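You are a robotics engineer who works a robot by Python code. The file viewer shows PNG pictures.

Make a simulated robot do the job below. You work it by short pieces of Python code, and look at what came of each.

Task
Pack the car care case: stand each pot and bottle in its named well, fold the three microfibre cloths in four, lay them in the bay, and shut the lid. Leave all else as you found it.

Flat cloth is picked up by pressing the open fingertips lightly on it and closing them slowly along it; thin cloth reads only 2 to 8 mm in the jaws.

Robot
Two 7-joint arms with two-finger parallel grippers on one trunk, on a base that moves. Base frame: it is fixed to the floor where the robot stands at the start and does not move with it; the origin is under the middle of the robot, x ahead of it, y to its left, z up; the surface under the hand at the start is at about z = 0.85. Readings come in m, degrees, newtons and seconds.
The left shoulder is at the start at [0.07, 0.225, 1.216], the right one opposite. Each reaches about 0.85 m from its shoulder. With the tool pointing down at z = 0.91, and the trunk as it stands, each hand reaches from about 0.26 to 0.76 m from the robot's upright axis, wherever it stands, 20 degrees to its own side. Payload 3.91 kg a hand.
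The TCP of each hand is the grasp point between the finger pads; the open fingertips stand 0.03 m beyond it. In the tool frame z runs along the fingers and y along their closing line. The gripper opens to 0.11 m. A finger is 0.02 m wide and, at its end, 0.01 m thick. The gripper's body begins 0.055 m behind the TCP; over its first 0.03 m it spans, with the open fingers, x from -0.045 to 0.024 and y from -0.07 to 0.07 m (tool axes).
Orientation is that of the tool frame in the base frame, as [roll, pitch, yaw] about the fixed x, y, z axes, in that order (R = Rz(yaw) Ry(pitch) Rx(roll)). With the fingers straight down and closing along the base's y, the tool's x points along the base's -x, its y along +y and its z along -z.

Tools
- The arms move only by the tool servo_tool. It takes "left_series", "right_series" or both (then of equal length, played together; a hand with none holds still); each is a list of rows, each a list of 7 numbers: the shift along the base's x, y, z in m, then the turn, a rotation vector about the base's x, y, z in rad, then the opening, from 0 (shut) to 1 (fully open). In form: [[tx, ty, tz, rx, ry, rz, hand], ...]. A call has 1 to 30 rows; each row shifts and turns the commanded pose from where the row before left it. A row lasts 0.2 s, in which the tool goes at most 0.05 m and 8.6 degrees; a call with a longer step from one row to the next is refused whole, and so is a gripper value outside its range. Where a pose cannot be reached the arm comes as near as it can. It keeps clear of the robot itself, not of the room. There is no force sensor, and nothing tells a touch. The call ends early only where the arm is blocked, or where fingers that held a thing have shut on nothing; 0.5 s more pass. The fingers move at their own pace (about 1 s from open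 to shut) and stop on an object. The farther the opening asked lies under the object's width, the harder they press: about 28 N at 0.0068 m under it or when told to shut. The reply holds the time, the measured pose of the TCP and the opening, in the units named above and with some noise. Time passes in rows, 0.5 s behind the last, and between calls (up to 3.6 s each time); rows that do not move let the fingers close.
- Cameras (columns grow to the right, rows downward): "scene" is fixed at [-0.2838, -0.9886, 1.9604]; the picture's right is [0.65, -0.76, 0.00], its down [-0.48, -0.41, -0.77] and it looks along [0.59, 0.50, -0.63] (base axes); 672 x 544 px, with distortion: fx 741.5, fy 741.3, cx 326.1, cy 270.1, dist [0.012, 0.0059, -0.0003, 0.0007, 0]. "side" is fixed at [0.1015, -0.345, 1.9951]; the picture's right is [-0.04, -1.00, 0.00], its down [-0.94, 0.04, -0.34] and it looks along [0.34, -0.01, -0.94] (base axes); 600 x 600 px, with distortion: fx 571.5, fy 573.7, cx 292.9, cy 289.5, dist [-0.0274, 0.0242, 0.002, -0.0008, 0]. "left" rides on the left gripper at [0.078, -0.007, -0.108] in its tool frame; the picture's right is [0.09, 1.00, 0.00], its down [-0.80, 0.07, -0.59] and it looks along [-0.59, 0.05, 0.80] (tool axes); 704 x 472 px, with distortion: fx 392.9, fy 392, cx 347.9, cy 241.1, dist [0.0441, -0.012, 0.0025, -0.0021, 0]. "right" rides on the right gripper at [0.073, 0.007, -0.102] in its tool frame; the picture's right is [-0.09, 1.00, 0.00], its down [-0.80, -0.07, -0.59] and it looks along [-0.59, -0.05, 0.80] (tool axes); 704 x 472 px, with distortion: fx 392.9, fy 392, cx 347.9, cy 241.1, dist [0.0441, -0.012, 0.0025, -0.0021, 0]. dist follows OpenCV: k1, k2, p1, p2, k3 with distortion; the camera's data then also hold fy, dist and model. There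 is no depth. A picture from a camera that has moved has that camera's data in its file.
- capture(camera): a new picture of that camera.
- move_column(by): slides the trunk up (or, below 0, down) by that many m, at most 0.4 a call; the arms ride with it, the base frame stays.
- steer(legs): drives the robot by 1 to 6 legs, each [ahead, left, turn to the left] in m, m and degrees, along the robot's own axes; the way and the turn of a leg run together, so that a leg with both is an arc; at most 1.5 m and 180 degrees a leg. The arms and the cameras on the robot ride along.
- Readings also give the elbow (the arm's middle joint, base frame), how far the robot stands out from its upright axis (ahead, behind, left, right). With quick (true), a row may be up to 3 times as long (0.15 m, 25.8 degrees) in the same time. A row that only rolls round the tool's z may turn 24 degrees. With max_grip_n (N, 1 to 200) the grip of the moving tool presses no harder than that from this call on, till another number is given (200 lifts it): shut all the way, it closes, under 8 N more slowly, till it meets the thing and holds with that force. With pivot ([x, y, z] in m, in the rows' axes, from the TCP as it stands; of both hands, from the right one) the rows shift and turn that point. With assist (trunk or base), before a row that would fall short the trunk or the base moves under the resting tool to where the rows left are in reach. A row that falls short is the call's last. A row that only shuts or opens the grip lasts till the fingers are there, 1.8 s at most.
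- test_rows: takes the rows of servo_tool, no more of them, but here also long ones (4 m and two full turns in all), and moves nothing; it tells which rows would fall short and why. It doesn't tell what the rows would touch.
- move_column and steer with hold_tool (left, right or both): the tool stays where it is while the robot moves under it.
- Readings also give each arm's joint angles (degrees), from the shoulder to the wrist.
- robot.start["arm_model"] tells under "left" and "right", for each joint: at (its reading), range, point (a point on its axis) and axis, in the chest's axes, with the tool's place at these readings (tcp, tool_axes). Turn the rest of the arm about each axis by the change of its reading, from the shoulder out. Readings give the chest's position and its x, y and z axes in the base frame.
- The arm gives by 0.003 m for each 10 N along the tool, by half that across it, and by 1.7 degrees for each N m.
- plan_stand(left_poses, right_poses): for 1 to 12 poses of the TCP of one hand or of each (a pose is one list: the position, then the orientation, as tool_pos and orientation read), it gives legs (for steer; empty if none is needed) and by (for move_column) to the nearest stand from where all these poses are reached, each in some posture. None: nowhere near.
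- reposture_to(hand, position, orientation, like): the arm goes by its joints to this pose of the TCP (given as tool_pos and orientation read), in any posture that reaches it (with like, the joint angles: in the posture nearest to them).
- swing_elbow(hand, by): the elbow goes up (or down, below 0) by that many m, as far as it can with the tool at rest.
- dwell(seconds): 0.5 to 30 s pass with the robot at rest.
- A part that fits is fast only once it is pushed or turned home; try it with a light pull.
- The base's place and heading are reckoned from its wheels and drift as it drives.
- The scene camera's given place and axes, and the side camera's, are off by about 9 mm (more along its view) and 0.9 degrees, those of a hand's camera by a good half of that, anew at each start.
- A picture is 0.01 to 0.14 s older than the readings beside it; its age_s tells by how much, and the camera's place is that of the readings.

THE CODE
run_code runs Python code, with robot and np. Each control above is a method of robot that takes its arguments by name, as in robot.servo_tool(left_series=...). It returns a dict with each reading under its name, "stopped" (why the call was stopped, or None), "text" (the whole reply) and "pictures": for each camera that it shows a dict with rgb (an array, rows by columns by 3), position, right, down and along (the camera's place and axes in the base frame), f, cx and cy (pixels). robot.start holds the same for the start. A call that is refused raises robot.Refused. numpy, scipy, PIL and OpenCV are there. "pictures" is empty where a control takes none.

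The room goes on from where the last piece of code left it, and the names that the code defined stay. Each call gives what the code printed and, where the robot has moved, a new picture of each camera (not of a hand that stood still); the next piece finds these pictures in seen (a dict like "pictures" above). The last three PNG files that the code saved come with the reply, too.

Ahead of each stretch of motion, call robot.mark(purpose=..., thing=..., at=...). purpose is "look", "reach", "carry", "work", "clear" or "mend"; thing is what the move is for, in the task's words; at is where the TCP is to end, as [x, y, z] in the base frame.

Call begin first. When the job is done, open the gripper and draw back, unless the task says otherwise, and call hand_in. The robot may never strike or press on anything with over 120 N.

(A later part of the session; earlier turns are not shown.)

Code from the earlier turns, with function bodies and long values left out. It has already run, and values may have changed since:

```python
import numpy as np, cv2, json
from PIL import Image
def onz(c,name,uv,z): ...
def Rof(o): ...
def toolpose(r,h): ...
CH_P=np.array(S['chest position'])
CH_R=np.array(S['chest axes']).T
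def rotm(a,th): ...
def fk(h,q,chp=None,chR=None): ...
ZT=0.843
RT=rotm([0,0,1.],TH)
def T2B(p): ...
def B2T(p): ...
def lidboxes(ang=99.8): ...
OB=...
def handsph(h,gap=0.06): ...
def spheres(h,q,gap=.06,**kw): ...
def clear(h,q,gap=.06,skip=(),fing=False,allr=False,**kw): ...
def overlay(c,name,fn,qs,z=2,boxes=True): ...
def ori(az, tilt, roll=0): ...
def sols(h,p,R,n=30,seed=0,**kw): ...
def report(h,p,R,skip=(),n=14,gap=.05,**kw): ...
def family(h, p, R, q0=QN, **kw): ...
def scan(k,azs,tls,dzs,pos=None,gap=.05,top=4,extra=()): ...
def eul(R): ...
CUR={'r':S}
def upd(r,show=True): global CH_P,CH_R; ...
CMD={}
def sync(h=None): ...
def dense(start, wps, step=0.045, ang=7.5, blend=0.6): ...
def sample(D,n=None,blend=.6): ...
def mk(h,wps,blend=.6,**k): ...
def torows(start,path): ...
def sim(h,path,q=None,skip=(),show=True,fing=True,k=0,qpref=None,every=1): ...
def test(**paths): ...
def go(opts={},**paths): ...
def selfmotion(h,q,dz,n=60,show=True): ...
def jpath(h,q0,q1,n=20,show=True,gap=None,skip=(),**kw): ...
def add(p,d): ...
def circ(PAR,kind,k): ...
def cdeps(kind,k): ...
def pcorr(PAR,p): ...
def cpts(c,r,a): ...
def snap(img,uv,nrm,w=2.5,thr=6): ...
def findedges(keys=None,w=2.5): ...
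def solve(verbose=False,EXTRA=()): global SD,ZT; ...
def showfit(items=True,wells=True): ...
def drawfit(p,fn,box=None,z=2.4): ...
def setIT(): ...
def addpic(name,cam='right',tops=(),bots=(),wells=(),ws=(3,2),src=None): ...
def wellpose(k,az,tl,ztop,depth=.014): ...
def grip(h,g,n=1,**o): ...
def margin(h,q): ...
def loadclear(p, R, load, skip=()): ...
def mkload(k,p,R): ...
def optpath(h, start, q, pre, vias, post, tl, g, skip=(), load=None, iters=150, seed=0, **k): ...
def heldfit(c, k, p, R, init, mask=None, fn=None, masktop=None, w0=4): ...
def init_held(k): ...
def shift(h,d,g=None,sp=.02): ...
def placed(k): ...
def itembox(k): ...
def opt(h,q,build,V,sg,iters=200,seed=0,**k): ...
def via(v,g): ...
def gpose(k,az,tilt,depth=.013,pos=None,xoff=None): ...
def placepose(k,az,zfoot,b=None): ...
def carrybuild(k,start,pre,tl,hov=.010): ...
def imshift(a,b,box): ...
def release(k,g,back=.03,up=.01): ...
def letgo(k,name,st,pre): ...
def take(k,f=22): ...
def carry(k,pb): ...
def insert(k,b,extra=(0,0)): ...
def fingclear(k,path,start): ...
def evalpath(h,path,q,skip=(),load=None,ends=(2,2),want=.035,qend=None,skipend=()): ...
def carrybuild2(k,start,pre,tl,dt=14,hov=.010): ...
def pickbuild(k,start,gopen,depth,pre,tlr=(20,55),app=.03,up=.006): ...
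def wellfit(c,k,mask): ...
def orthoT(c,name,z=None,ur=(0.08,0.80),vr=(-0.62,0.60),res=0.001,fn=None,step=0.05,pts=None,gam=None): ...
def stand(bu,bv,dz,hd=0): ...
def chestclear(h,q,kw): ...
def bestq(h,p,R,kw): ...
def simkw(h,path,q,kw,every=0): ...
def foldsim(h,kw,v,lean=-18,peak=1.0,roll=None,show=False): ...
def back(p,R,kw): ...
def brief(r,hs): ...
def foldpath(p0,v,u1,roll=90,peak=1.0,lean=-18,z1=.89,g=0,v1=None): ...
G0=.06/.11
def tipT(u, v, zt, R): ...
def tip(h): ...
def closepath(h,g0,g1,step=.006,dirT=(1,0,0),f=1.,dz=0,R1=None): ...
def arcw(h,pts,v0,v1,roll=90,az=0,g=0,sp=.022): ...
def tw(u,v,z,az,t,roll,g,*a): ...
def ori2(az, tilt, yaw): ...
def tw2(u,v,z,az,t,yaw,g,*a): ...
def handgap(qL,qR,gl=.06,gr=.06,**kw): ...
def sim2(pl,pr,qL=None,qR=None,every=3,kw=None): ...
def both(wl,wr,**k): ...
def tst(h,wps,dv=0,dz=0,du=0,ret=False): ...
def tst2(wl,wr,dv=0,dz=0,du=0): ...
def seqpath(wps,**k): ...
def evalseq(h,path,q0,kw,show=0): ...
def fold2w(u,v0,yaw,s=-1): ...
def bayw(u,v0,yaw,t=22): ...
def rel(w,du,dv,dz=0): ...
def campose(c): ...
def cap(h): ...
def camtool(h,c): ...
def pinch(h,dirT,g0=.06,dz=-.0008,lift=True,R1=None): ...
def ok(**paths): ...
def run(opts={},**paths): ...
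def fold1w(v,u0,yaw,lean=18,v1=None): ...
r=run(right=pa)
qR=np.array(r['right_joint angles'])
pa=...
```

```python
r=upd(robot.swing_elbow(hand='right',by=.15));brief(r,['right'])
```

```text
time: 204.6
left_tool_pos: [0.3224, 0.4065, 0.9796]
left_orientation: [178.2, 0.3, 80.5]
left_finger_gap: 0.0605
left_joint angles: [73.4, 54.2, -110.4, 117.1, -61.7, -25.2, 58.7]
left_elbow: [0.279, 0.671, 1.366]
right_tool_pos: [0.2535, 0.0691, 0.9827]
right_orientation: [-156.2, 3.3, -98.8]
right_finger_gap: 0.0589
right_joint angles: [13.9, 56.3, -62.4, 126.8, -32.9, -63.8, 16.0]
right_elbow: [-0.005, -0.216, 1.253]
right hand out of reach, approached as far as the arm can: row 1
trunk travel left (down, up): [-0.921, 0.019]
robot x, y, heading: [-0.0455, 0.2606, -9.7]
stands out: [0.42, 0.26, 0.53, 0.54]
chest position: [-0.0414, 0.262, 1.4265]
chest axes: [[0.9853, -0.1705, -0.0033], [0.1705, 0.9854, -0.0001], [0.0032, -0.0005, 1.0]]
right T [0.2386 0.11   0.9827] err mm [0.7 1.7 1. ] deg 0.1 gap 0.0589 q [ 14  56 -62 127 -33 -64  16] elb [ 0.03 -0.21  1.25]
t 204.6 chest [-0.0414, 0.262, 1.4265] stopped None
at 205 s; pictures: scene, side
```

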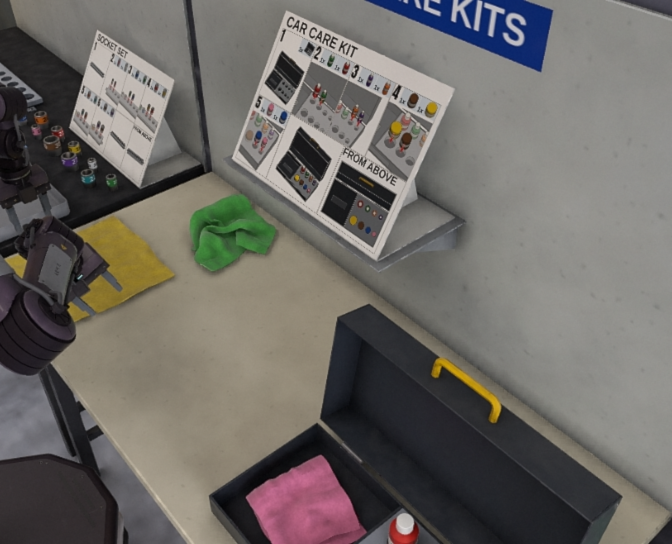

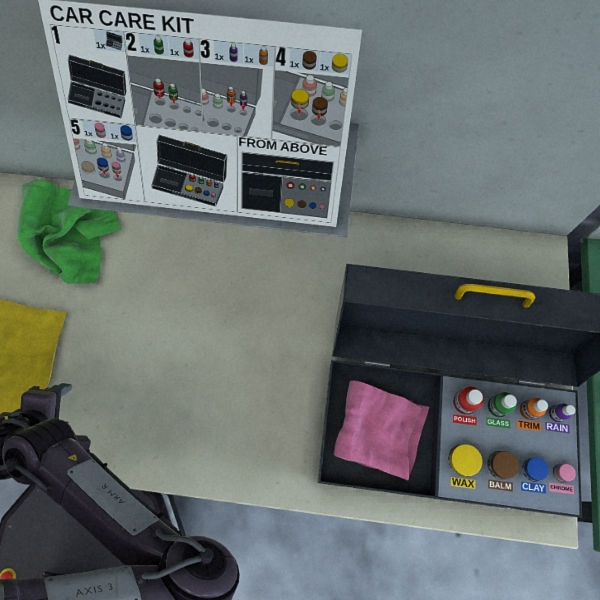

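```python
CMD['right'][0]=toolpose(r,'right')[0];CMD['left'][0]=toolpose(r,'left')[0]
for dz in [0,-.05,-.08]:
  for lean in [18,12]:
    wr=[tw2(.19,.21,.03,0,6,-90,G0)]+fold1w(.232,.176,-90,lean)
    wl=[tw2(.19,.47,.03,0,3,90,G0)]+fold1w(.474,.18,90,lean)
    print(dz,lean,tst2(wl,wr,dz=dz))
qR=np.array(r['right_joint angles'])
for up in [0,.05,.09]:
  q0=qR if up==0 else selfmotion('right',qR,up,show=False)[1]
  for dz in [.21,.16,.13]:
    kw=stand(-.088,.251,dz)
    w=[[CMD['right'][0]+[0,0,dz-.21],CMD['right'][1],G0],tw2(.19,.21,.03,0,6,-90,G0)]+fold1w(.232,.176,-90,15)
    s,q=evalseq('right',seqpath(w),q0,kw);print(up,dz,s,q.round())
```

```text
0 18 right hand would fall short: row 8 (row 8: joint 3 at its end (1 is at the shoulder) short 0.004 m and 0.0 degrees
0 12 every row is in reach
-0.05 18 right hand would fall short: row 8, 9 (row 8: the arm would meet the robot's body short 0.061 m and 4.0 degrees
-0.05 12 right hand would fall short: row 8, 9 (row 8: the arm would meet the robot's body short 0.041 m and 1.0 degrees
-0.08 18 right hand would fall short: row 6, 7, 8, 9 (row 6: joint 6 at its end (1 is at the shoulder) short 0.023 m and 3.0 degrees
-0.08 12 right hand would fall short: row 8, 9 (row 8: the arm would meet the robot's body short 0.058 m and 2.0 degrees
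0 0.21 m1(j5) q2 -21 q4 34 e0 [ 38.  -7. -25.  37. -51. -74. -18.]
0 0.16 m1(j5) q2 -22 q4 56 e2 [ 28. -11. -13.  57. -37. -92. -36.]
0 0.13 m1(j5) q2 -20 q4 66 e5 [ 25. -12. -19.  66.  -0. -98. -67.]
0.05 0.21 m1(j4) q2 -18 q4 3 e2 [ 62. -19. -96.   3. -68.  -3.  22.]
0.05 0.16 m1(j5) q2 -4 q4 35 e0 [  70.   -2. -100.   40.  -72.   -3.   43.]
0.05 0.13 m1(j5) q2 0 q4 44 e0 [  74.    1. -103.   48.  -74.    1.   48.]
0.09 0.21 m6(j2) q2 -16 q4 12 e0 [  64.  -11. -103.   21.  -67.    1.   34.]
0.09 0.16 m1(j5) q2 -4 q4 36 e0 [  70.   -2. -101.   40.  -72.   -2.   43.]
0.09 0.13 m1(j5) q2 0 q4 44 e0 [  74.    1. -103.   48.  -74.    1.   48.]
at 205 s; pictures: scene, side
```

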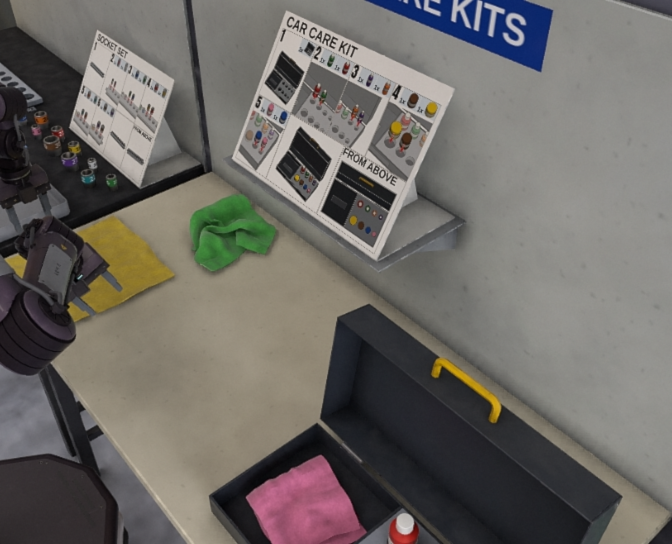

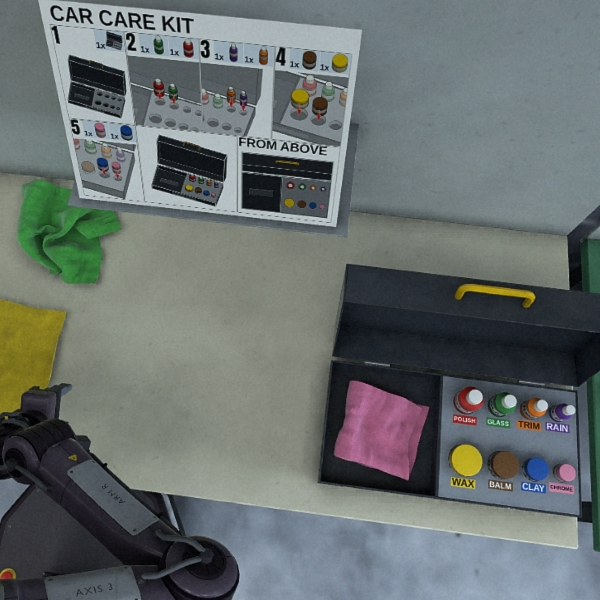

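```python
r=upd(robot.swing_elbow(hand='right',by=.07),False);brief(r,['right'])
CMD['right'][0]=toolpose(r,'right')[0]
for dz in [0,-.04,-.065,-.09]:
  for lean in [18,12]:
    wr=[tw2(.19,.21,.03,0,6,-90,G0)]+fold1w(.232,.176,-90,lean)
    wl=[tw2(.19,.47,.03,0,3,90,G0)]+fold1w(.474,.18,90,lean)
    s1=tst2(wl,wr,dz=dz)
    def f2(u,v0,yaw,lean): return [tw2(u,v0,.03,0,0,yaw,.5),tw2(u,v0,.001,0,0,yaw,.5),tw2(u,v0-.03,.002,0,0,yaw,0),tw2(u,v0-.065,.062,0,0,yaw,0),tw2(u,v0-.12,.09,90,lean*.4,yaw,0),tw2(u,v0-.16,.072,90,lean*.8,yaw,0),tw2(u,v0-.197,.03,90,lean,yaw,0),tw2(u,v0-.235,.025,90,lean*.3,yaw,.5)]
    print(dz,lean,s1,'|| f2:',tst2([tw2(.43,.474,.05,0,0,90,.5)]+f2(.378,.472,180,lean+6),[tw2(.33,-.02,.08,0,0,-120,.5)],dz=dz))
```

```text
right T [0.2384 0.1105 0.9823] err mm [-0.2  0.5 -0.4] deg 0.1 gap 0.0589 q [  56   55 -105  126  -38  -58   44] elb [ 0.13 -0.21  1.32]
t 206.3 chest [-0.0413, 0.2623, 1.4261] stopped None
0 18 right hand would fall short: row 8 (row 8: the arm can't take that pose from this posture short 0.009 m and 1.0 degrees || f2: every row is in reach
0 12 every row is in reach || f2: every row is in reach
-0.04 18 every row is in reach || f2: every row is in reach
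-0.04 12 every row is in reach || f2: every row is in reach
-0.065 18 every row is in reach || f2: every row is in reach
-0.065 12 every row is in reach || f2: every row is in reach
-0.09 18 every row is in reach || f2: every row is in reach
-0.09 12 every row is in reach || f2: every row is in reach
at 206 s; pictures: scene, side
```

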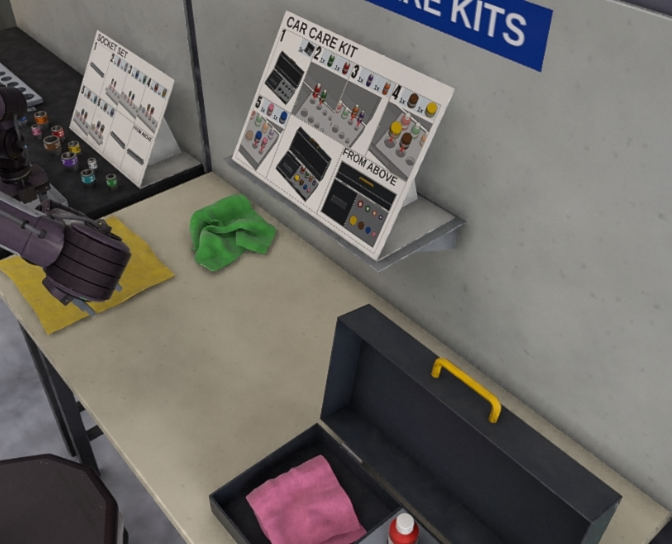

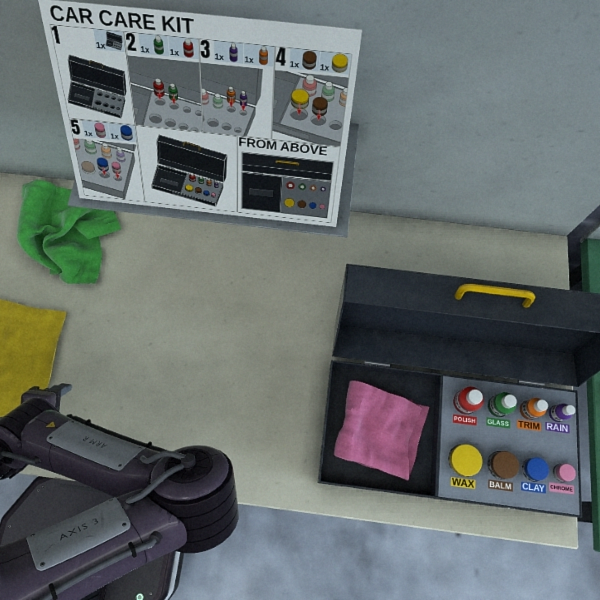

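```python
r=upd(robot.move_column(by=-.05),False);sync();print(r['chest position'],tip('left').round(3),tip('right').round(3))
pl,pr=both([tw2(.19,.470,.035,0,2,90,G0),tw2(.181,.472,.013,0,2,90,G0,.02)],[tw2(.195,.215,.04,0,6,-90,G0),tw2(.177,.233,.013,0,2,-90,G0,.02)])
sim2(pl,pr,every=0)
r=run(left=pl,right=pr)
L6=cap('left');R6=cap('right')
def two(a,b,fn):
    o=Image.new('RGB',(a.width+b.width,max(a.height,b.height)));o.paste(a,(0,0));o.paste(b,(a.width,0));o.save(fn)
two(orthoT(L6,'left',ur=(0.12,0.26),vr=(0.40,0.54),res=0.00025,step=.01,gam=.8),orthoT(R6,'right',ur=(0.12,0.26),vr=(0.17,0.31),res=0.00025,step=.01,gam=.8),'a.png')
```

```text
[-0.042, 0.2622, 1.3759] [0.251 0.455 0.051] [0.251 0.112 0.056]
{'hh': 0.115, 'mL': 21.373, 'mR': 1.018, 'cL': 0.099, 'cR': 0.06, 'e': 0.0} (0.094, 'table', 'body') (0.094, 'table', 'body')
left T [0.1809 0.4721 0.8919] err mm [ 0.9  0.1 -0.4] deg 0.1 gap 0.0605 q [  66   60 -117  122  -51  -35   53] elb [0.13 0.73 1.3 ]
right T [0.1756 0.2318 0.891 ] err mm [-0.4 -1.2 -1.3] deg 0.2 gap 0.0589 q [  60   17 -107  106  -72  -37   88] elb [ 0.23 -0.04  1.23]
t 210.2 chest [-0.0415, 0.2634, 1.3755] stopped None
left tip [0.182  0.4721 0.0126]
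right tip [0.1767 0.2318 0.0118]
at 210 s; pictures: scene, right, left, side, a.png
```

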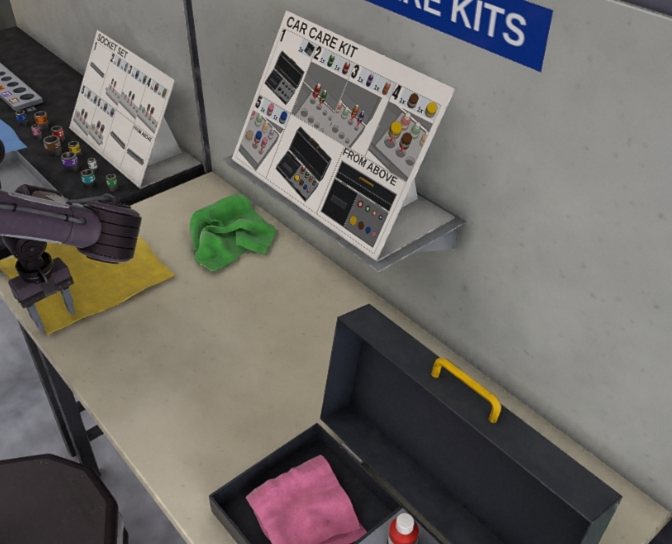

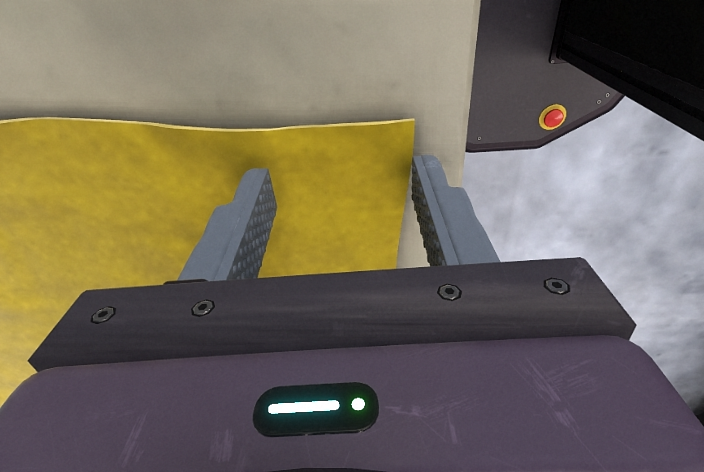

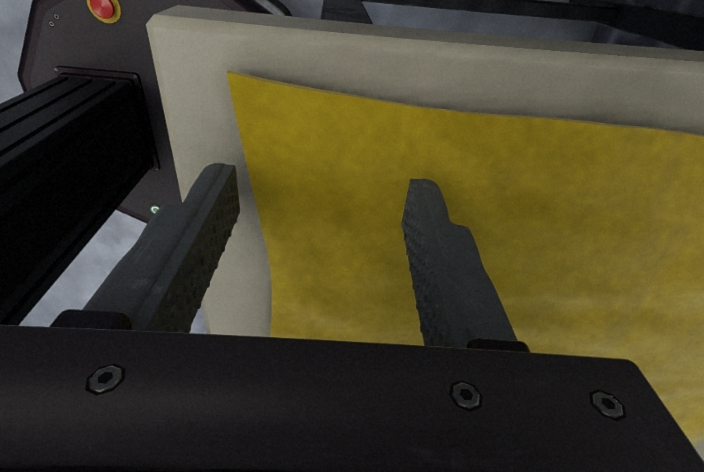

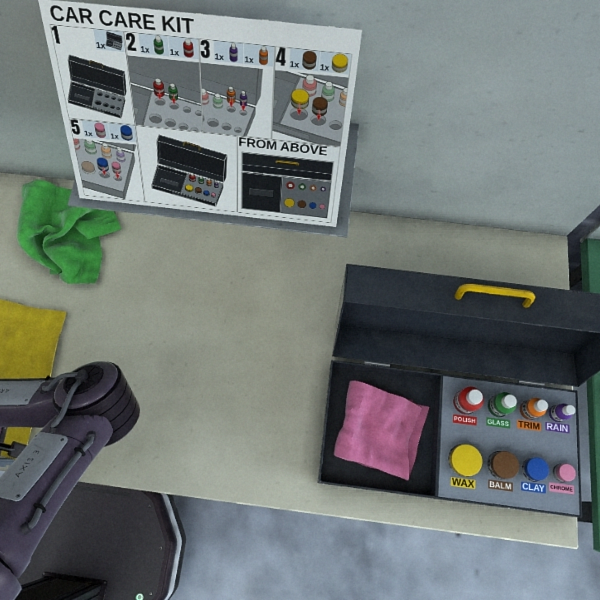

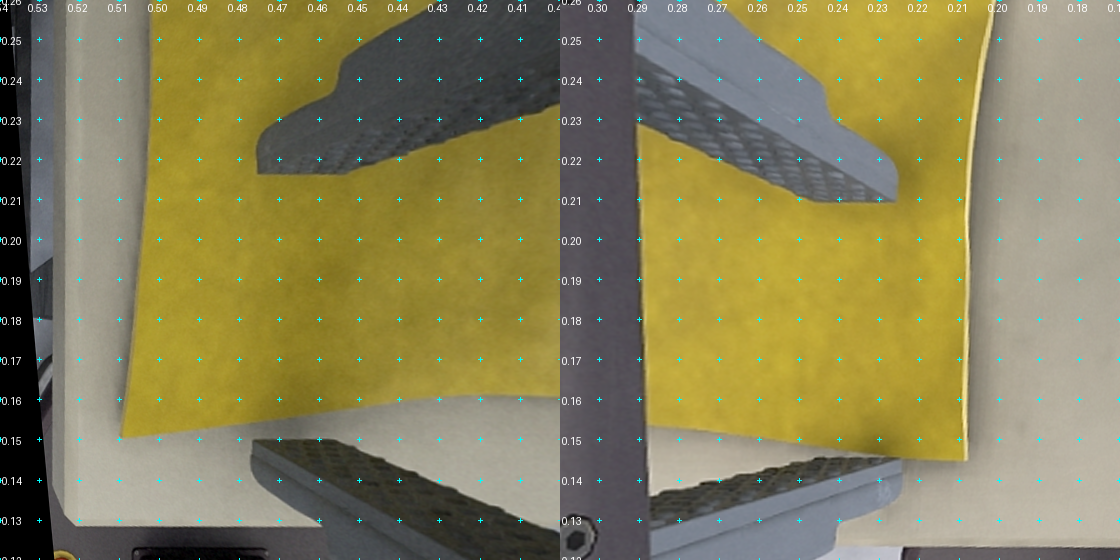

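```python
for h in ['left','right']: CMD[h][0]=toolpose(CUR['r'],h)[0]
DL=dense(CMD['left'],[tw2(.181,.479,.0006,0,2,90,G0,.008)]);DR=dense(CMD['right'],[tw2(.1735,.235,.0003,0,2,-90,G0,.008)])
r=run(left=sample(DL,4,.4),right=sample(DR,4,.4))
robot.mark(purpose='work',thing='yellow microfibre cloth',at=T2B([.405,.226,.90]).round(3).tolist())
r=run(left=pinch('left',(1,0,0),dz=-.0003),right=pinch('right',(1,0,0),dz=-.0005))
```

```text
left T [0.1798 0.4791 0.8814] err mm [-0.2  0.1  1.5] deg 0.2 gap 0.0592 q [  65   61 -117  120  -48  -35   49] elb [0.13 0.73 1.3 ]
right T [0.1729 0.2351 0.8811] err mm [0.4 0.1 1.5] deg 0.2 gap 0.0589 q [  59   16 -108  104  -71  -38   87] elb [ 0.23 -0.04  1.22]
t 211.6 chest [-0.0419, 0.2632, 1.3756] stopped None
left tip [0.1808 0.479  0.0021]
right tip [0.174  0.2351 0.0018]
left T [0.2131 0.48   0.9105] err mm [ 0.2  1.  -0.1] deg 0.3 gap 0.004 q [  69   61 -113  121  -56  -30   53] elb [0.13 0.73 1.31]
right T [0.2057 0.2347 0.9103] err mm [ 0.2 -0.3  0.2] deg 0.2 gap 0.004 q [  66   16 -108  106  -72  -31   88] elb [ 0.25 -0.04  1.25]
t 214.7 chest [-0.0411, 0.2638, 1.3761] stopped None
left tip [0.2141 0.4798 0.0312]
right tip [0.2068 0.2347 0.031 ]
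at 215 s; pictures: scene, right, left, side
```

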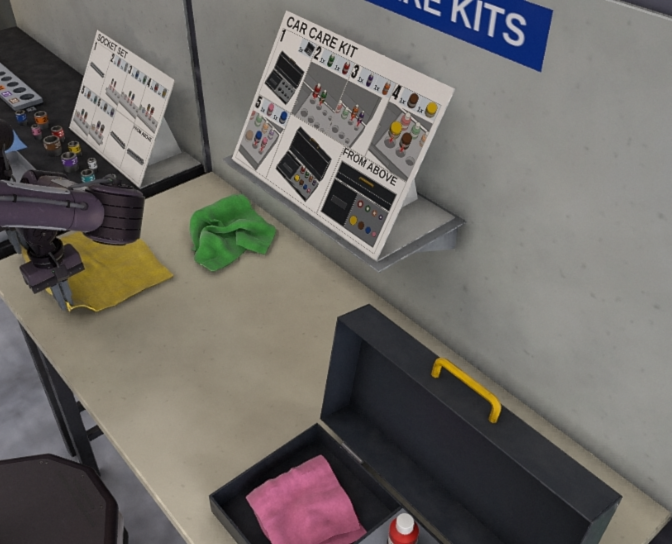

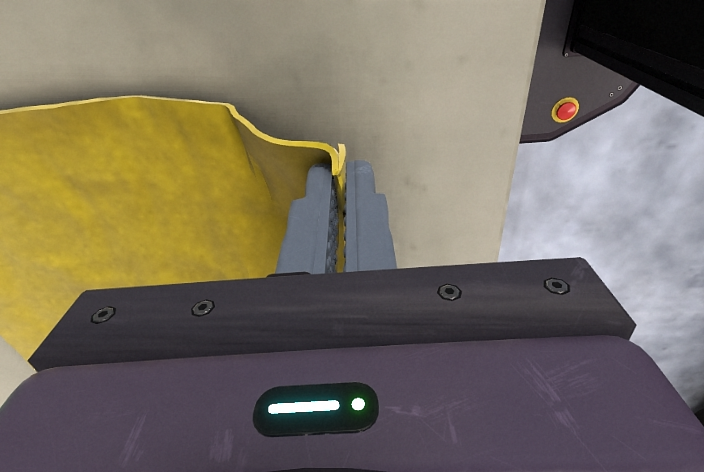

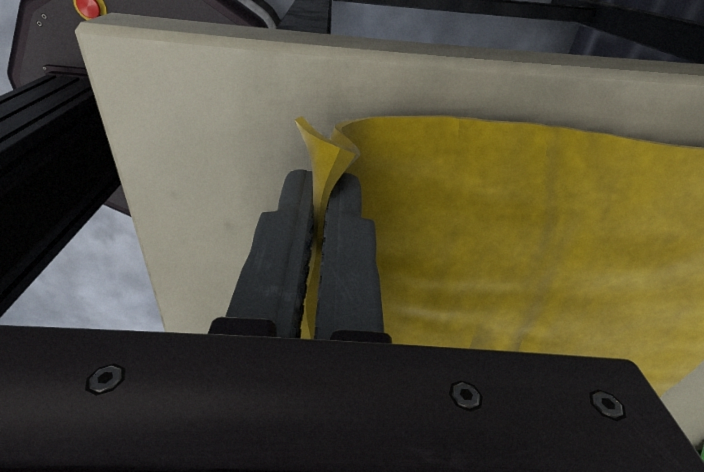

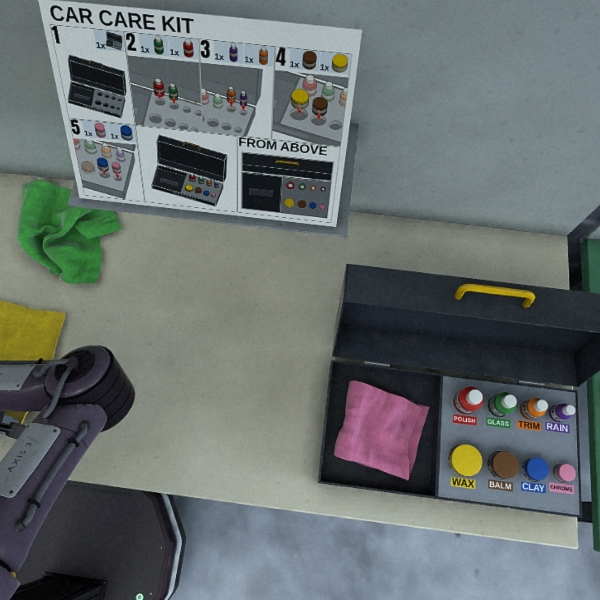

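```python
print(list(OB));Cc=seen['scene']
print('sign foot',B2T(onz(Cc,'scene',(142,187),.865)),B2T(onz(Cc,'scene',(69,129),.865)),'top at v same:',[B2T(onz(Cc,'scene',(175,58),z)).round(3) for z in (1.1,1.15,1.2)])
A=[(.0,.062,0),(.04,.085,-4),(.083,.088,-9),(.123,.066,-14),(.149,.042,-17),(.162,.023,-18)]
wl=[tw2(.244+a,.479-.006*a/.162,z,0,t,90,0,.022) for a,z,t in A];wr=[tw2(.234+a,.235-.008*a/.162,z,0,t,-90,0,.022) for a,z,t in A]
pl,pr=both(wl,wr);qL,qR=sim2(pl,pr,every=4);print(ok(left=pl,right=pr))
Sp=spheres('left',qL,.02);print(np.c_[B2T(Sp[:,:3]),Sp[:,3]][np.argsort(-B2T(Sp[:,:3])[:,0])[:4]].round(3))
```

```text
['table', 'wall', 'shelf', 'sheet', 'brR', 'brL', 'tray', 'bayL', 'bayF', 'bayB', 'lidtop', 'lidfront', 'lidback', 'lidL', 'lidR', 'handle']
sign foot [0.5703 0.5434 0.865 ] [0.5626 0.9549 0.865 ] top at v same: [array([0.805, 0.698, 1.1  ]), array([0.751, 0.598, 1.15 ]), array([0.698, 0.497, 1.2  ])]
0 [  70   60 -113  120  -57  -30   54] [  66   17 -107  105  -72  -30   87] hh 0.120 e 0.000 0.000
4 [  78   55 -107  113  -70  -14   56] [  73   18 -100   99  -77  -16   81] hh 0.120 e 0.000 0.000
8 [  79   40 -105   86  -76    2   46] [  75   11 -100   73  -79    0   62] hh 0.125 e 0.000 0.000
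12 [  75   21 -111   50  -76   14   31] [  71   -9 -110   28  -79   17   39] hh 0.089 e 0.000 0.000
13 [  74   20 -111   48  -76   15   30] [  70  -11 -112   24  -79   19   37] hh 0.086 e 0.000 0.000
{'hh': 0.086, 'mL': 7.651, 'mR': 4.748, 'cL': 0.126, 'cR': 0.107, 'e': 0.0} (0.084, 'table', 'body') (0.084, 'table', 'body')
(True, 'every row is in reach')
[[0.499 0.483 0.979 0.016]
 [0.499 0.463 0.979 0.016]
 [0.499 0.442 0.979 0.016]
 [0.497 0.471 1.155 0.048]]
at 215 s; pictures: scene, side
```

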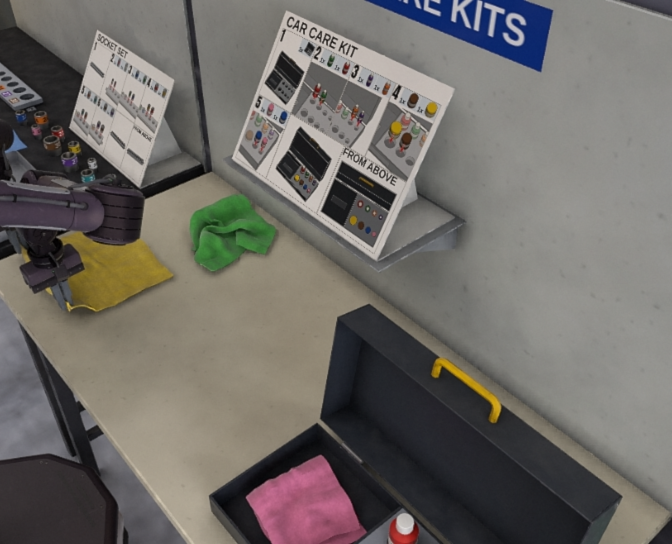

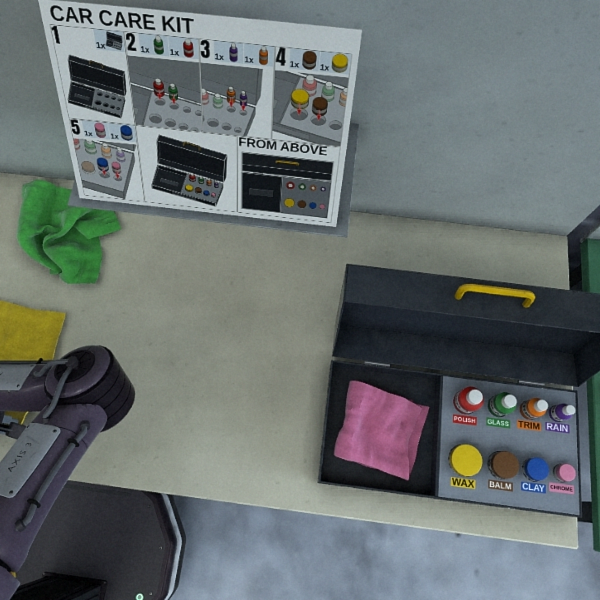

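```python
OB['nsignA']=(T2B([.66,.75,.93]),RT,np.array([.095,.21,.07]));OB['nsignB']=(T2B([.69,.75,1.10]),RT,np.array([.065,.21,.10]));OB['nthings']=(T2B([.33,.85,.88]),RT,np.array([.22,.30,.035]))
wr=[tw2(.234+a,.235-.008*a/.162,z,0,t*16/18,-90,0,.022) for a,z,t in A]
pl,pr=both(wl,wr);sim2(pl,pr,every=0)
r=run(left=pl,right=pr)
L7=cap('left');R7=cap('right')
two(orthoT(L7,'left',ur=(0.27,0.49),vr=(0.40,0.54),res=0.0003,step=.01,gam=.8,z=ZT+.006),orthoT(R7,'right',ur=(0.27,0.49),vr=(0.16,0.30),res=0.0003,step=.01,gam=.8,z=ZT+.006),'a.png')
```

```text
{'hh': 0.094, 'mL': 7.651, 'mR': 5.237, 'cL': 0.126, 'cR': 0.106, 'e': 0.0} (0.059, 'nthings', 'body') (0.087, 'table', 'body')
left T [0.4161 0.4729 0.9004] err mm [ 0.8 -0.1 -0.4] deg 0.2 gap 0.004 q [  78   21 -118   53  -71   20   35] elb [0.26 0.56 1.31]
right T [0.4047 0.2264 0.9007] err mm [ 0.4 -0.6 -0.4] deg 0.3 gap 0.004 q [  76   -6 -119   42  -71   22   51] elb [0.26 0.07 1.29]
t 218.5 chest [-0.0389, 0.2628, 1.3775] stopped None
left tip [0.4069 0.4728 0.0226]
right tip [0.3965 0.2263 0.0226]
at 218 s; pictures: scene, right, left, side, a.png
```

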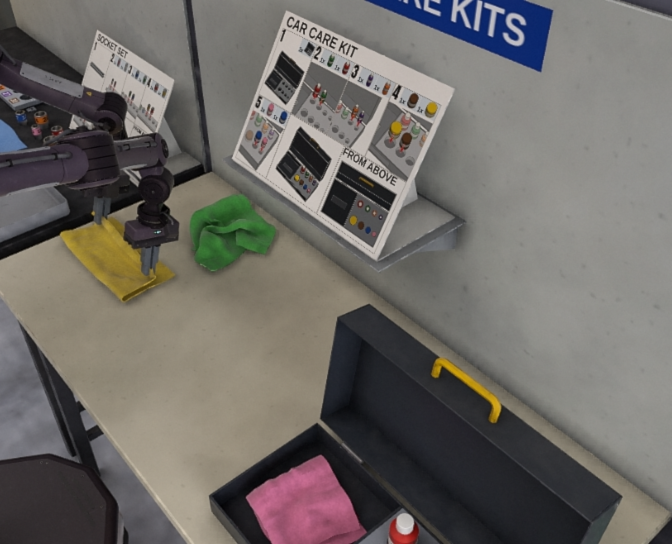

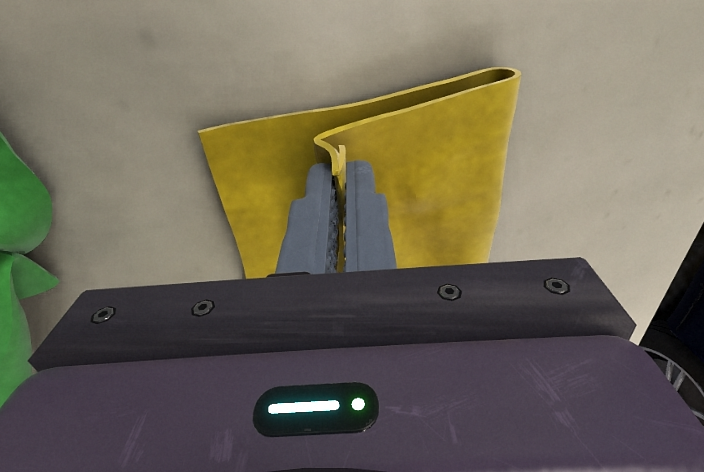

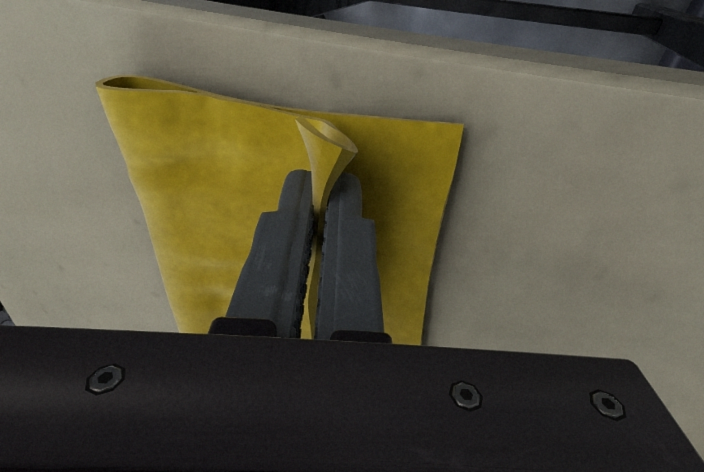

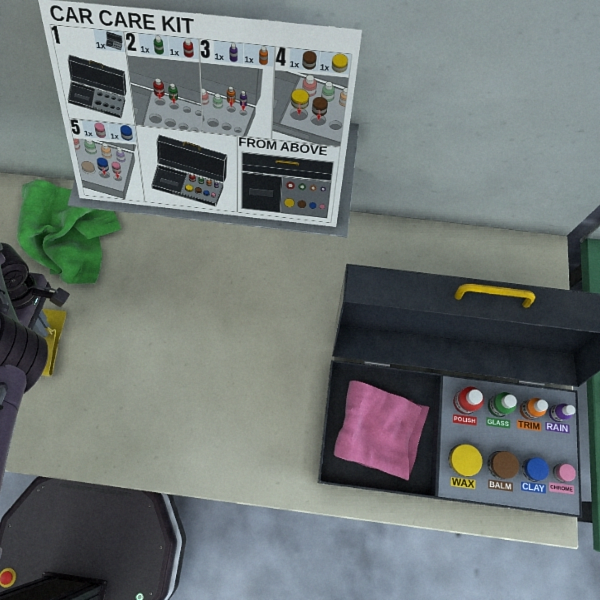

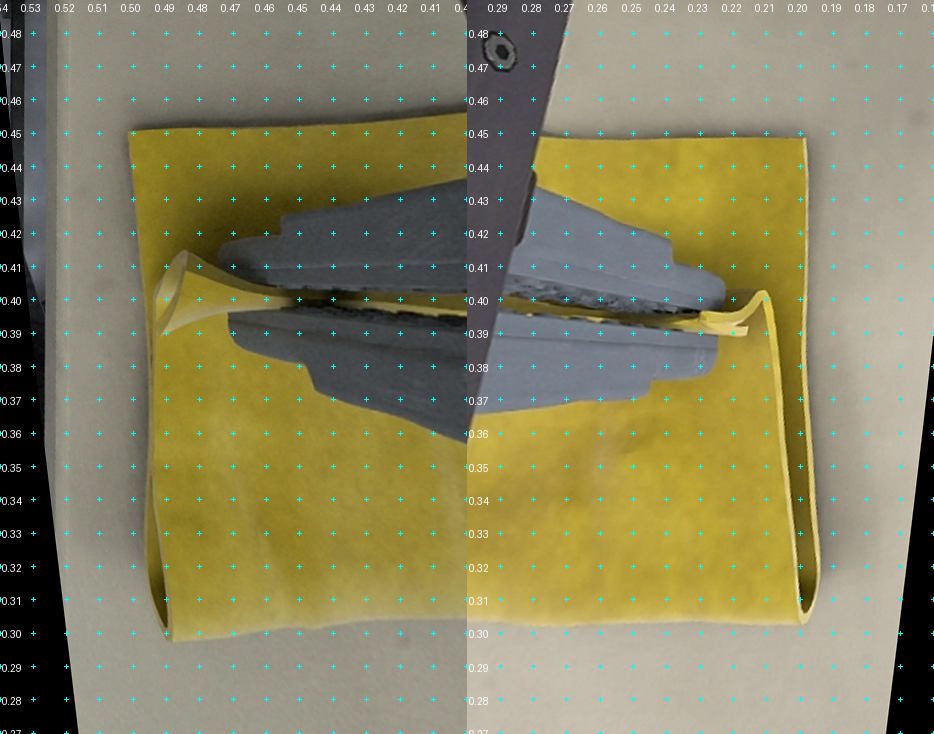

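```python
REL=[(0,.021,-17,0.),(.001,.020,-16,.2),(.007,.020,-14,.36),(.015,.020,-12,.47),(.024,.020,-9,.55),(.033,.021,-6,.55),(.038,.025,-4,.55)]
pl=[list(tw2(.405+a,.473,z,0,t,90,g)) for a,z,t,g in REL];pr=[list(tw2(.397+a,.227,z,0,t,-90,g)) for a,z,t,g in REL]
robot.mark(purpose='clear',thing='yellow microfibre cloth',at=pr[-1][0].round(3).tolist())
r=run(left=pl,right=pr)
```

```text
left T [0.445  0.4732 0.9041] err mm [-0.1  0.2 -0.1] deg 0.2 gap 0.0605 q [  79   29 -115   66  -61    6   40] elb [0.25 0.6  1.32]
right T [0.437  0.2269 0.9047] err mm [-0.1 -0.1  0.5] deg 0.2 gap 0.0605 q [  78    0 -116   51  -64    9   56] elb [0.27 0.04 1.3 ]
t 220.4 chest [-0.0388, 0.2629, 1.3775] stopped None
left tip [0.4429 0.4731 0.0249]
right tip [0.435  0.2268 0.0255]
at 220 s; pictures: scene, right, left, side
```

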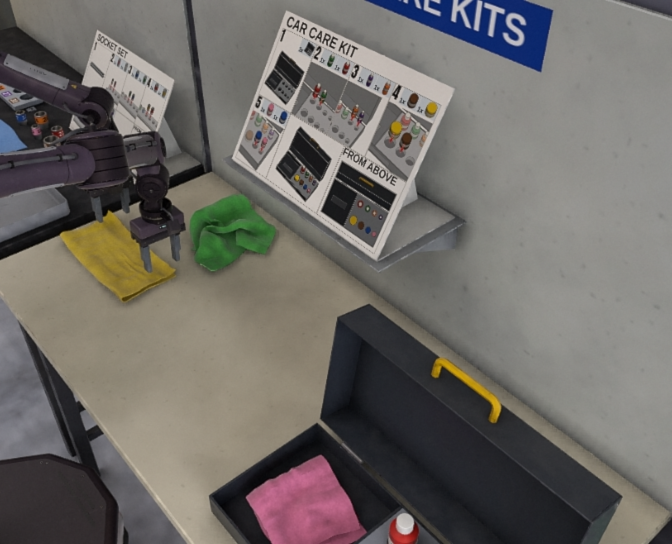

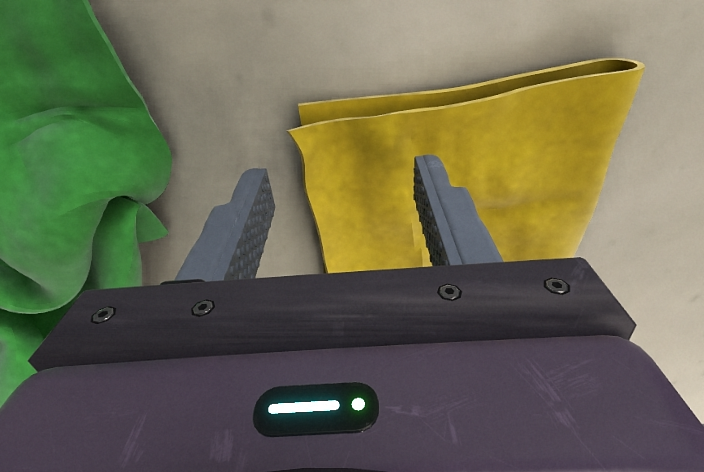

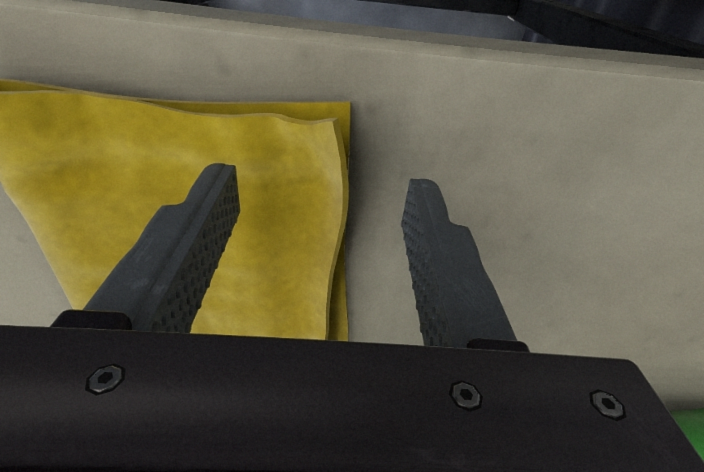

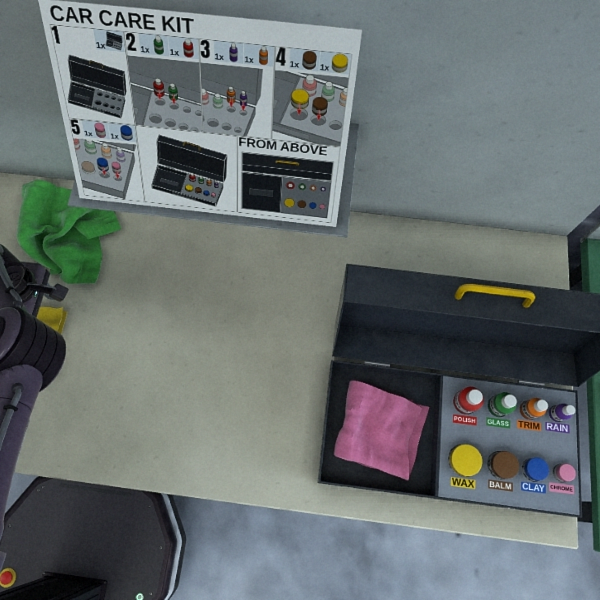

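```python
G_R1=seen['right'];G_L1=seen['left']
pl,pr=both([tw2(.44,.473,.055,0,0,100,G0,.025),tw2(.385,.47,.05,-90,2,168,G0),tw2(.376,.468,.024,-90,4,180,G0,.02)],
           [tw2(.43,.215,.06,0,0,-95,G0,.025),tw2(.39,.08,.085,0,0,-150,G0),tw2(.37,.02,.085,0,0,-180,G0)])
qL,qR=sim2(pl,pr,every=4);print(ok(left=pl,right=pr))
def f2(u,v0,yaw,lean,dv=.197): return [tw2(u,v0,.001,-90,4,yaw,.5),tw2(u,v0-.033,.03,-90,4,yaw,0),tw2(u,v0-.06,.062,90,0,yaw,0),tw2(u,v0-.10,.088,90,lean*.2,yaw,0),tw2(u,v0-.135,.09,90,lean*.45,yaw,0),tw2(u,v0-.17,.068,90,lean*.75,yaw,0),tw2(u,v0-dv,.03,90,lean,yaw,0),tw2(u,v0-dv-.04,.025,90,lean*.3,yaw,.5)]
wl=[pl[5],pl[-1]]+f2(.376,.468,180,26)+[tw2(.376,.24,.07,0,0,180,G0),tw2(.33,.56,.1,0,0,150,G0)]
wr=[pr[5]]+[pr[-1]]*11+[tw2(.376,.31,.06,-90,3,180,G0),tw2(.376,.32,.007,-90,3,180,G0),tw2(.376,.295,.007,-90,3,180,0),tw2(.37,.22,.14,-70,10,180,0),tw2(.34,-.1,.19,-70,22,180,0),tw2(.295,-.40,.205,-90,24,180,0),tw2(.295,-.49,.2,-90,24,180,0),tw2(.295,-.497,.135,-90,24,180,0),tw2(.295,-.437,.045,-90,28,180,0)]
print(tst2(wl,wr))
sim2(seqpath(wl[1:10]),None,qL,qR,every=3)
print(evalseq('right',seqpath(wr[11:]),qR,dict(chp=CH_P,chR=CH_R),show=4))
```

```text
0 [  79   28 -115   65  -62    6   40] [  78    0 -116   52  -64    9   55] hh 0.116 e 0.000 0.000
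4 [  86   35 -119   80  -58    2   23] [  86   14 -118   76  -61    3   43] hh 0.164 e 0.000 0.000
8 [  89   36 -125   86  -54    2   -1] [  94   26 -126   89  -55    4   14] hh 0.209 e 0.000 0.000
12 [  92   37 -130   91  -49    2  -24] [ 100   34 -135   97  -50    4  -17] hh 0.276 e 0.000 0.000
15 [  90   36 -133   90  -44    2  -36] [ 103   37 -139   99  -47    4  -31] hh 0.314 e 0.000 0.000
{'hh': 0.116, 'mL': 13.782, 'mR': 7.605, 'cL': 0.252, 'cR': 0.215, 'e': 0.0} (0.04, 'nthings', 'body') (0.084, 'shelf', 'cam')
(True, 'every row is in reach')
left hand would fall short: row 9 (row 9: the arm would meet the robot's body short 0.006 m and 1.0 degrees
0 [  88   35 -133   89  -42    2  -36]  hh 0.314 e 0.000 0.000
3 [  94   22 -127   93  -58    1  -20]  hh 0.213 e 0.000 0.000
6 [  85  -14 -130   60  -75    9  -13]  hh 0.047 e 0.000 0.000
9 [  81  -12 -127   59  -65    7  -14]  hh 0.045 e 0.000 0.000
10 [  82  -10 -126   61  -63    6  -14]  hh 0.049 e 0.000 0.000
{'hh': 0.019, 'mL': 1.143, 'mR': 7.605, 'cL': 0.177, 'cR': 0.246, 'e': 0.0} (0.03, 'nthings', 'body') (0.088, 'shelf', 'cam')
   0 [0.37  0.038 0.963] [ 102   34 -138   99  -48    4  -28] [ 0.24 -0.13  1.42] (0.089, 'shelf', 'cam') 
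   4 [0.374 0.214 0.948] [  93    7 -128   84  -55    6  -12] [0.28 0.01 1.38] (0.14, 'shelf', 'cam') 
   8 [0.376 0.299 0.891] [  82  -12 -130   61  -55   10  -12] [0.27 0.11 1.32] (0.092, 'table', 'body') 
   12 [0.366 0.198 1.023] [ 103    6 -124   94  -67    6   -5] [0.28 0.01 1.43] (0.125, 'shelf', 'cam') 
   16 [0.348 0.024 1.05 ] [ 114   30 -135  113  -67   -3  -14] [ 0.23 -0.11  1.47] (0.097, 'shelf', 'cam') 
   20 [ 0.328 -0.151  1.07 ] [ 125   61 -146  115  -73  -14  -42] [ 0.12 -0.23  1.45] (0.118, 'shelf', 'cam') 
   24 [ 0.303 -0.326  1.079] [ 133   84 -146   95  -78  -20  -80] [ 0.02 -0.27  1.39] (0.089, 'lidL', 'cam') 
   28 [ 0.295 -0.48   1.052] [ 118   78 -146   63  -61   -6 -104] [ 0.05 -0.26  1.4 ] (0.046, 'lidfront', 'cam') 
   32 [ 0.295 -0.423  0.921] [  91   67 -145   67  -42   -9  -82] [ 0.11 -0.24  1.36] (0.021, 'lidL', 'cam') 
('m1(j3) q2 -14 q4 59 e0', array([  91.2701,   67.1956, -145.4006,   66.9771,  -42.055 ,   -8.6088,  -81.8236]))
at 220 s; pictures: scene, side
```

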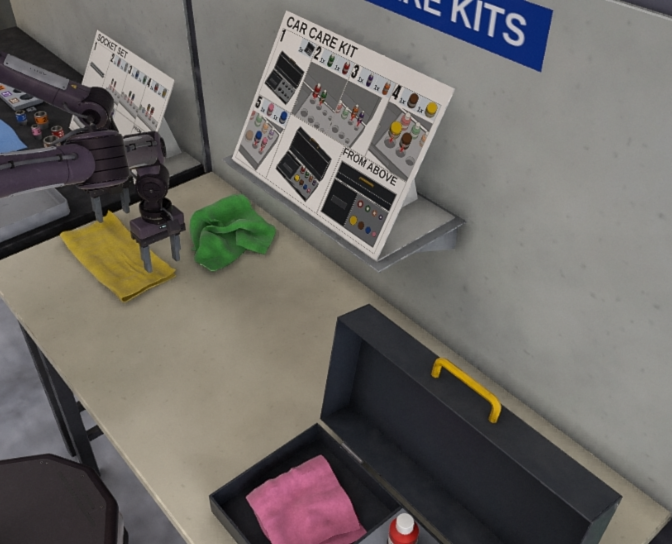

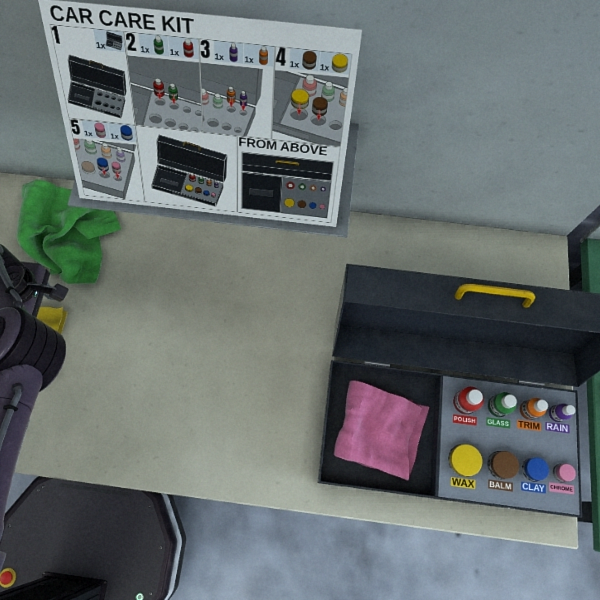

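```python
pl,pr=both([tw2(.44,.473,.055,0,0,100,G0,.025),tw2(.385,.47,.05,-90,2,168,G0),tw2(.376,.468,.024,-90,4,180,G0,.02)],
           [tw2(.43,.215,.06,0,0,-85,G0,.025),tw2(.39,.06,.075,0,0,-40,G0),tw2(.37,-.04,.075,0,0,-10,G0)])
qL,qR=sim2(pl,pr,every=4);print(ok(left=pl,right=pr))
wl=[pl[5],pl[-1]]+f2(.376,.468,180,22)+[tw2(.376,.24,.07,0,0,180,G0),tw2(.33,.56,.1,0,0,150,G0)]
wr=[pr[5]]+[pr[-1]]*11+[tw2(.376,.31,.06,-90,3,0,G0),tw2(.376,.32,.007,-90,3,0,G0),tw2(.376,.295,.007,-90,3,0,0),tw2(.37,.22,.14,-70,10,0,0),tw2(.34,-.1,.19,-70,22,0,0),tw2(.295,-.40,.205,-90,24,0,0),tw2(.295,-.49,.2,-90,24,0,0),tw2(.295,-.497,.135,-90,24,0,0),tw2(.295,-.437,.045,-90,28,0,0)]
print(tst2(wl,wr))
sim2(seqpath(wl[1:10]),None,qL,qR,every=0)
print(evalseq('right',seqpath(wr[11:]),qR,dict(chp=CH_P,chR=CH_R),show=3))
```

```text
0 [  80   28 -115   66  -61    6   39] [  78    0 -116   52  -64    9   56] hh 0.116 e 0.000 0.000
4 [  86   35 -119   80  -58    2   21] [  81   18 -110   76  -66   -3   77] hh 0.189 e 0.000 0.000
8 [  89   36 -125   87  -53    2   -4] [  80   37 -106   88  -67   -7   98] hh 0.248 e 0.000 0.000
12 [  91   37 -132   91  -46    2  -30] [  78   52 -104   93  -67   -8  115] hh 0.338 e 0.000 0.000
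14 [  90   36 -133   90  -44    2  -36] [  78   55 -104   93  -67   -8  117] hh 0.338 e 0.000 0.000
{'hh': 0.116, 'mL': 13.782, 'mR': 16.598, 'cL': 0.252, 'cR': 0.215, 'e': 0.0} (0.04, 'nthings', 'body') (0.082, 'shelf', 'j5')
(True, 'every row is in reach')
every row is in reach
{'hh': 0.098, 'mL': 7.699, 'mR': 17.465, 'cL': 0.19, 'cR': 0.25, 'e': 0.0} (0.03, 'nthings', 'body') (0.119, 'shelf', 'j6')
   0 [ 0.37  -0.022  0.953] [  78   52 -103   94  -67   -9  121] [ 0.18 -0.2   1.33] (0.119, 'shelf', 'j6') 
   3 [0.373 0.112 0.948] [  75   32 -101   90  -72  -13  141] [ 0.24 -0.12  1.31] (0.106, 'shelf', 'j5') 
   6 [0.375 0.246 0.942] [  74    8 -100   73  -76  -13  153] [0.27 0.   1.29] (0.143, 'table', 'body') 
   9 [0.376 0.307 0.889] [  68   -7 -104   52  -70  -12  150] [0.26 0.09 1.26] (0.089, 'table', 'body') 
   12 [0.37  0.238 0.995] [  82    7 -102   81  -83  -11  164] [0.28 0.01 1.33] (0.172, 'shelf', 'body') 
   15 [0.357 0.119 1.035] [  93   25 -110  102  -83   -9  167] [ 0.26 -0.08  1.39] (0.153, 'shelf', 'body') 
   18 [ 0.344 -0.013  1.055] [ 100   46 -117  113  -83  -14  157] [ 0.2  -0.17  1.41] (0.167, 'shelf', 'body') 
   21 [ 0.328 -0.146  1.07 ] [ 108   67 -123  114  -83  -20  136] [ 0.11 -0.24  1.41] (0.181, 'shelf', 'body') 
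   24 [ 0.31  -0.278  1.076] [ 113   83 -125  102  -82  -22  108] [ 0.04 -0.27  1.39] (0.12, 'lidL', 'body') 
   27 [ 0.295 -0.412  1.08 ] [ 114   87 -125   80  -76  -20   82] [ 0.02 -0.27  1.38] (0.109, 'lidL', 'body') 
   30 [ 0.295 -0.481  1.01 ] [  99   77 -132   60  -56   -6   77] [ 0.06 -0.26  1.38] (0.098, 'lidL', 'body') 
   33 [ 0.295 -0.423  0.921] [  85   70 -134   66  -45  -12   94] [ 0.1  -0.25  1.35] (0.05, 'bayL', 'body') 
('m1(j5) q2 -7 q4 51 e0', array([  85.0611,   70.048 , -134.0605,   66.2923,  -44.8887,  -11.843 ,   93.5321]))
at 220 s; pictures: scene, side
```

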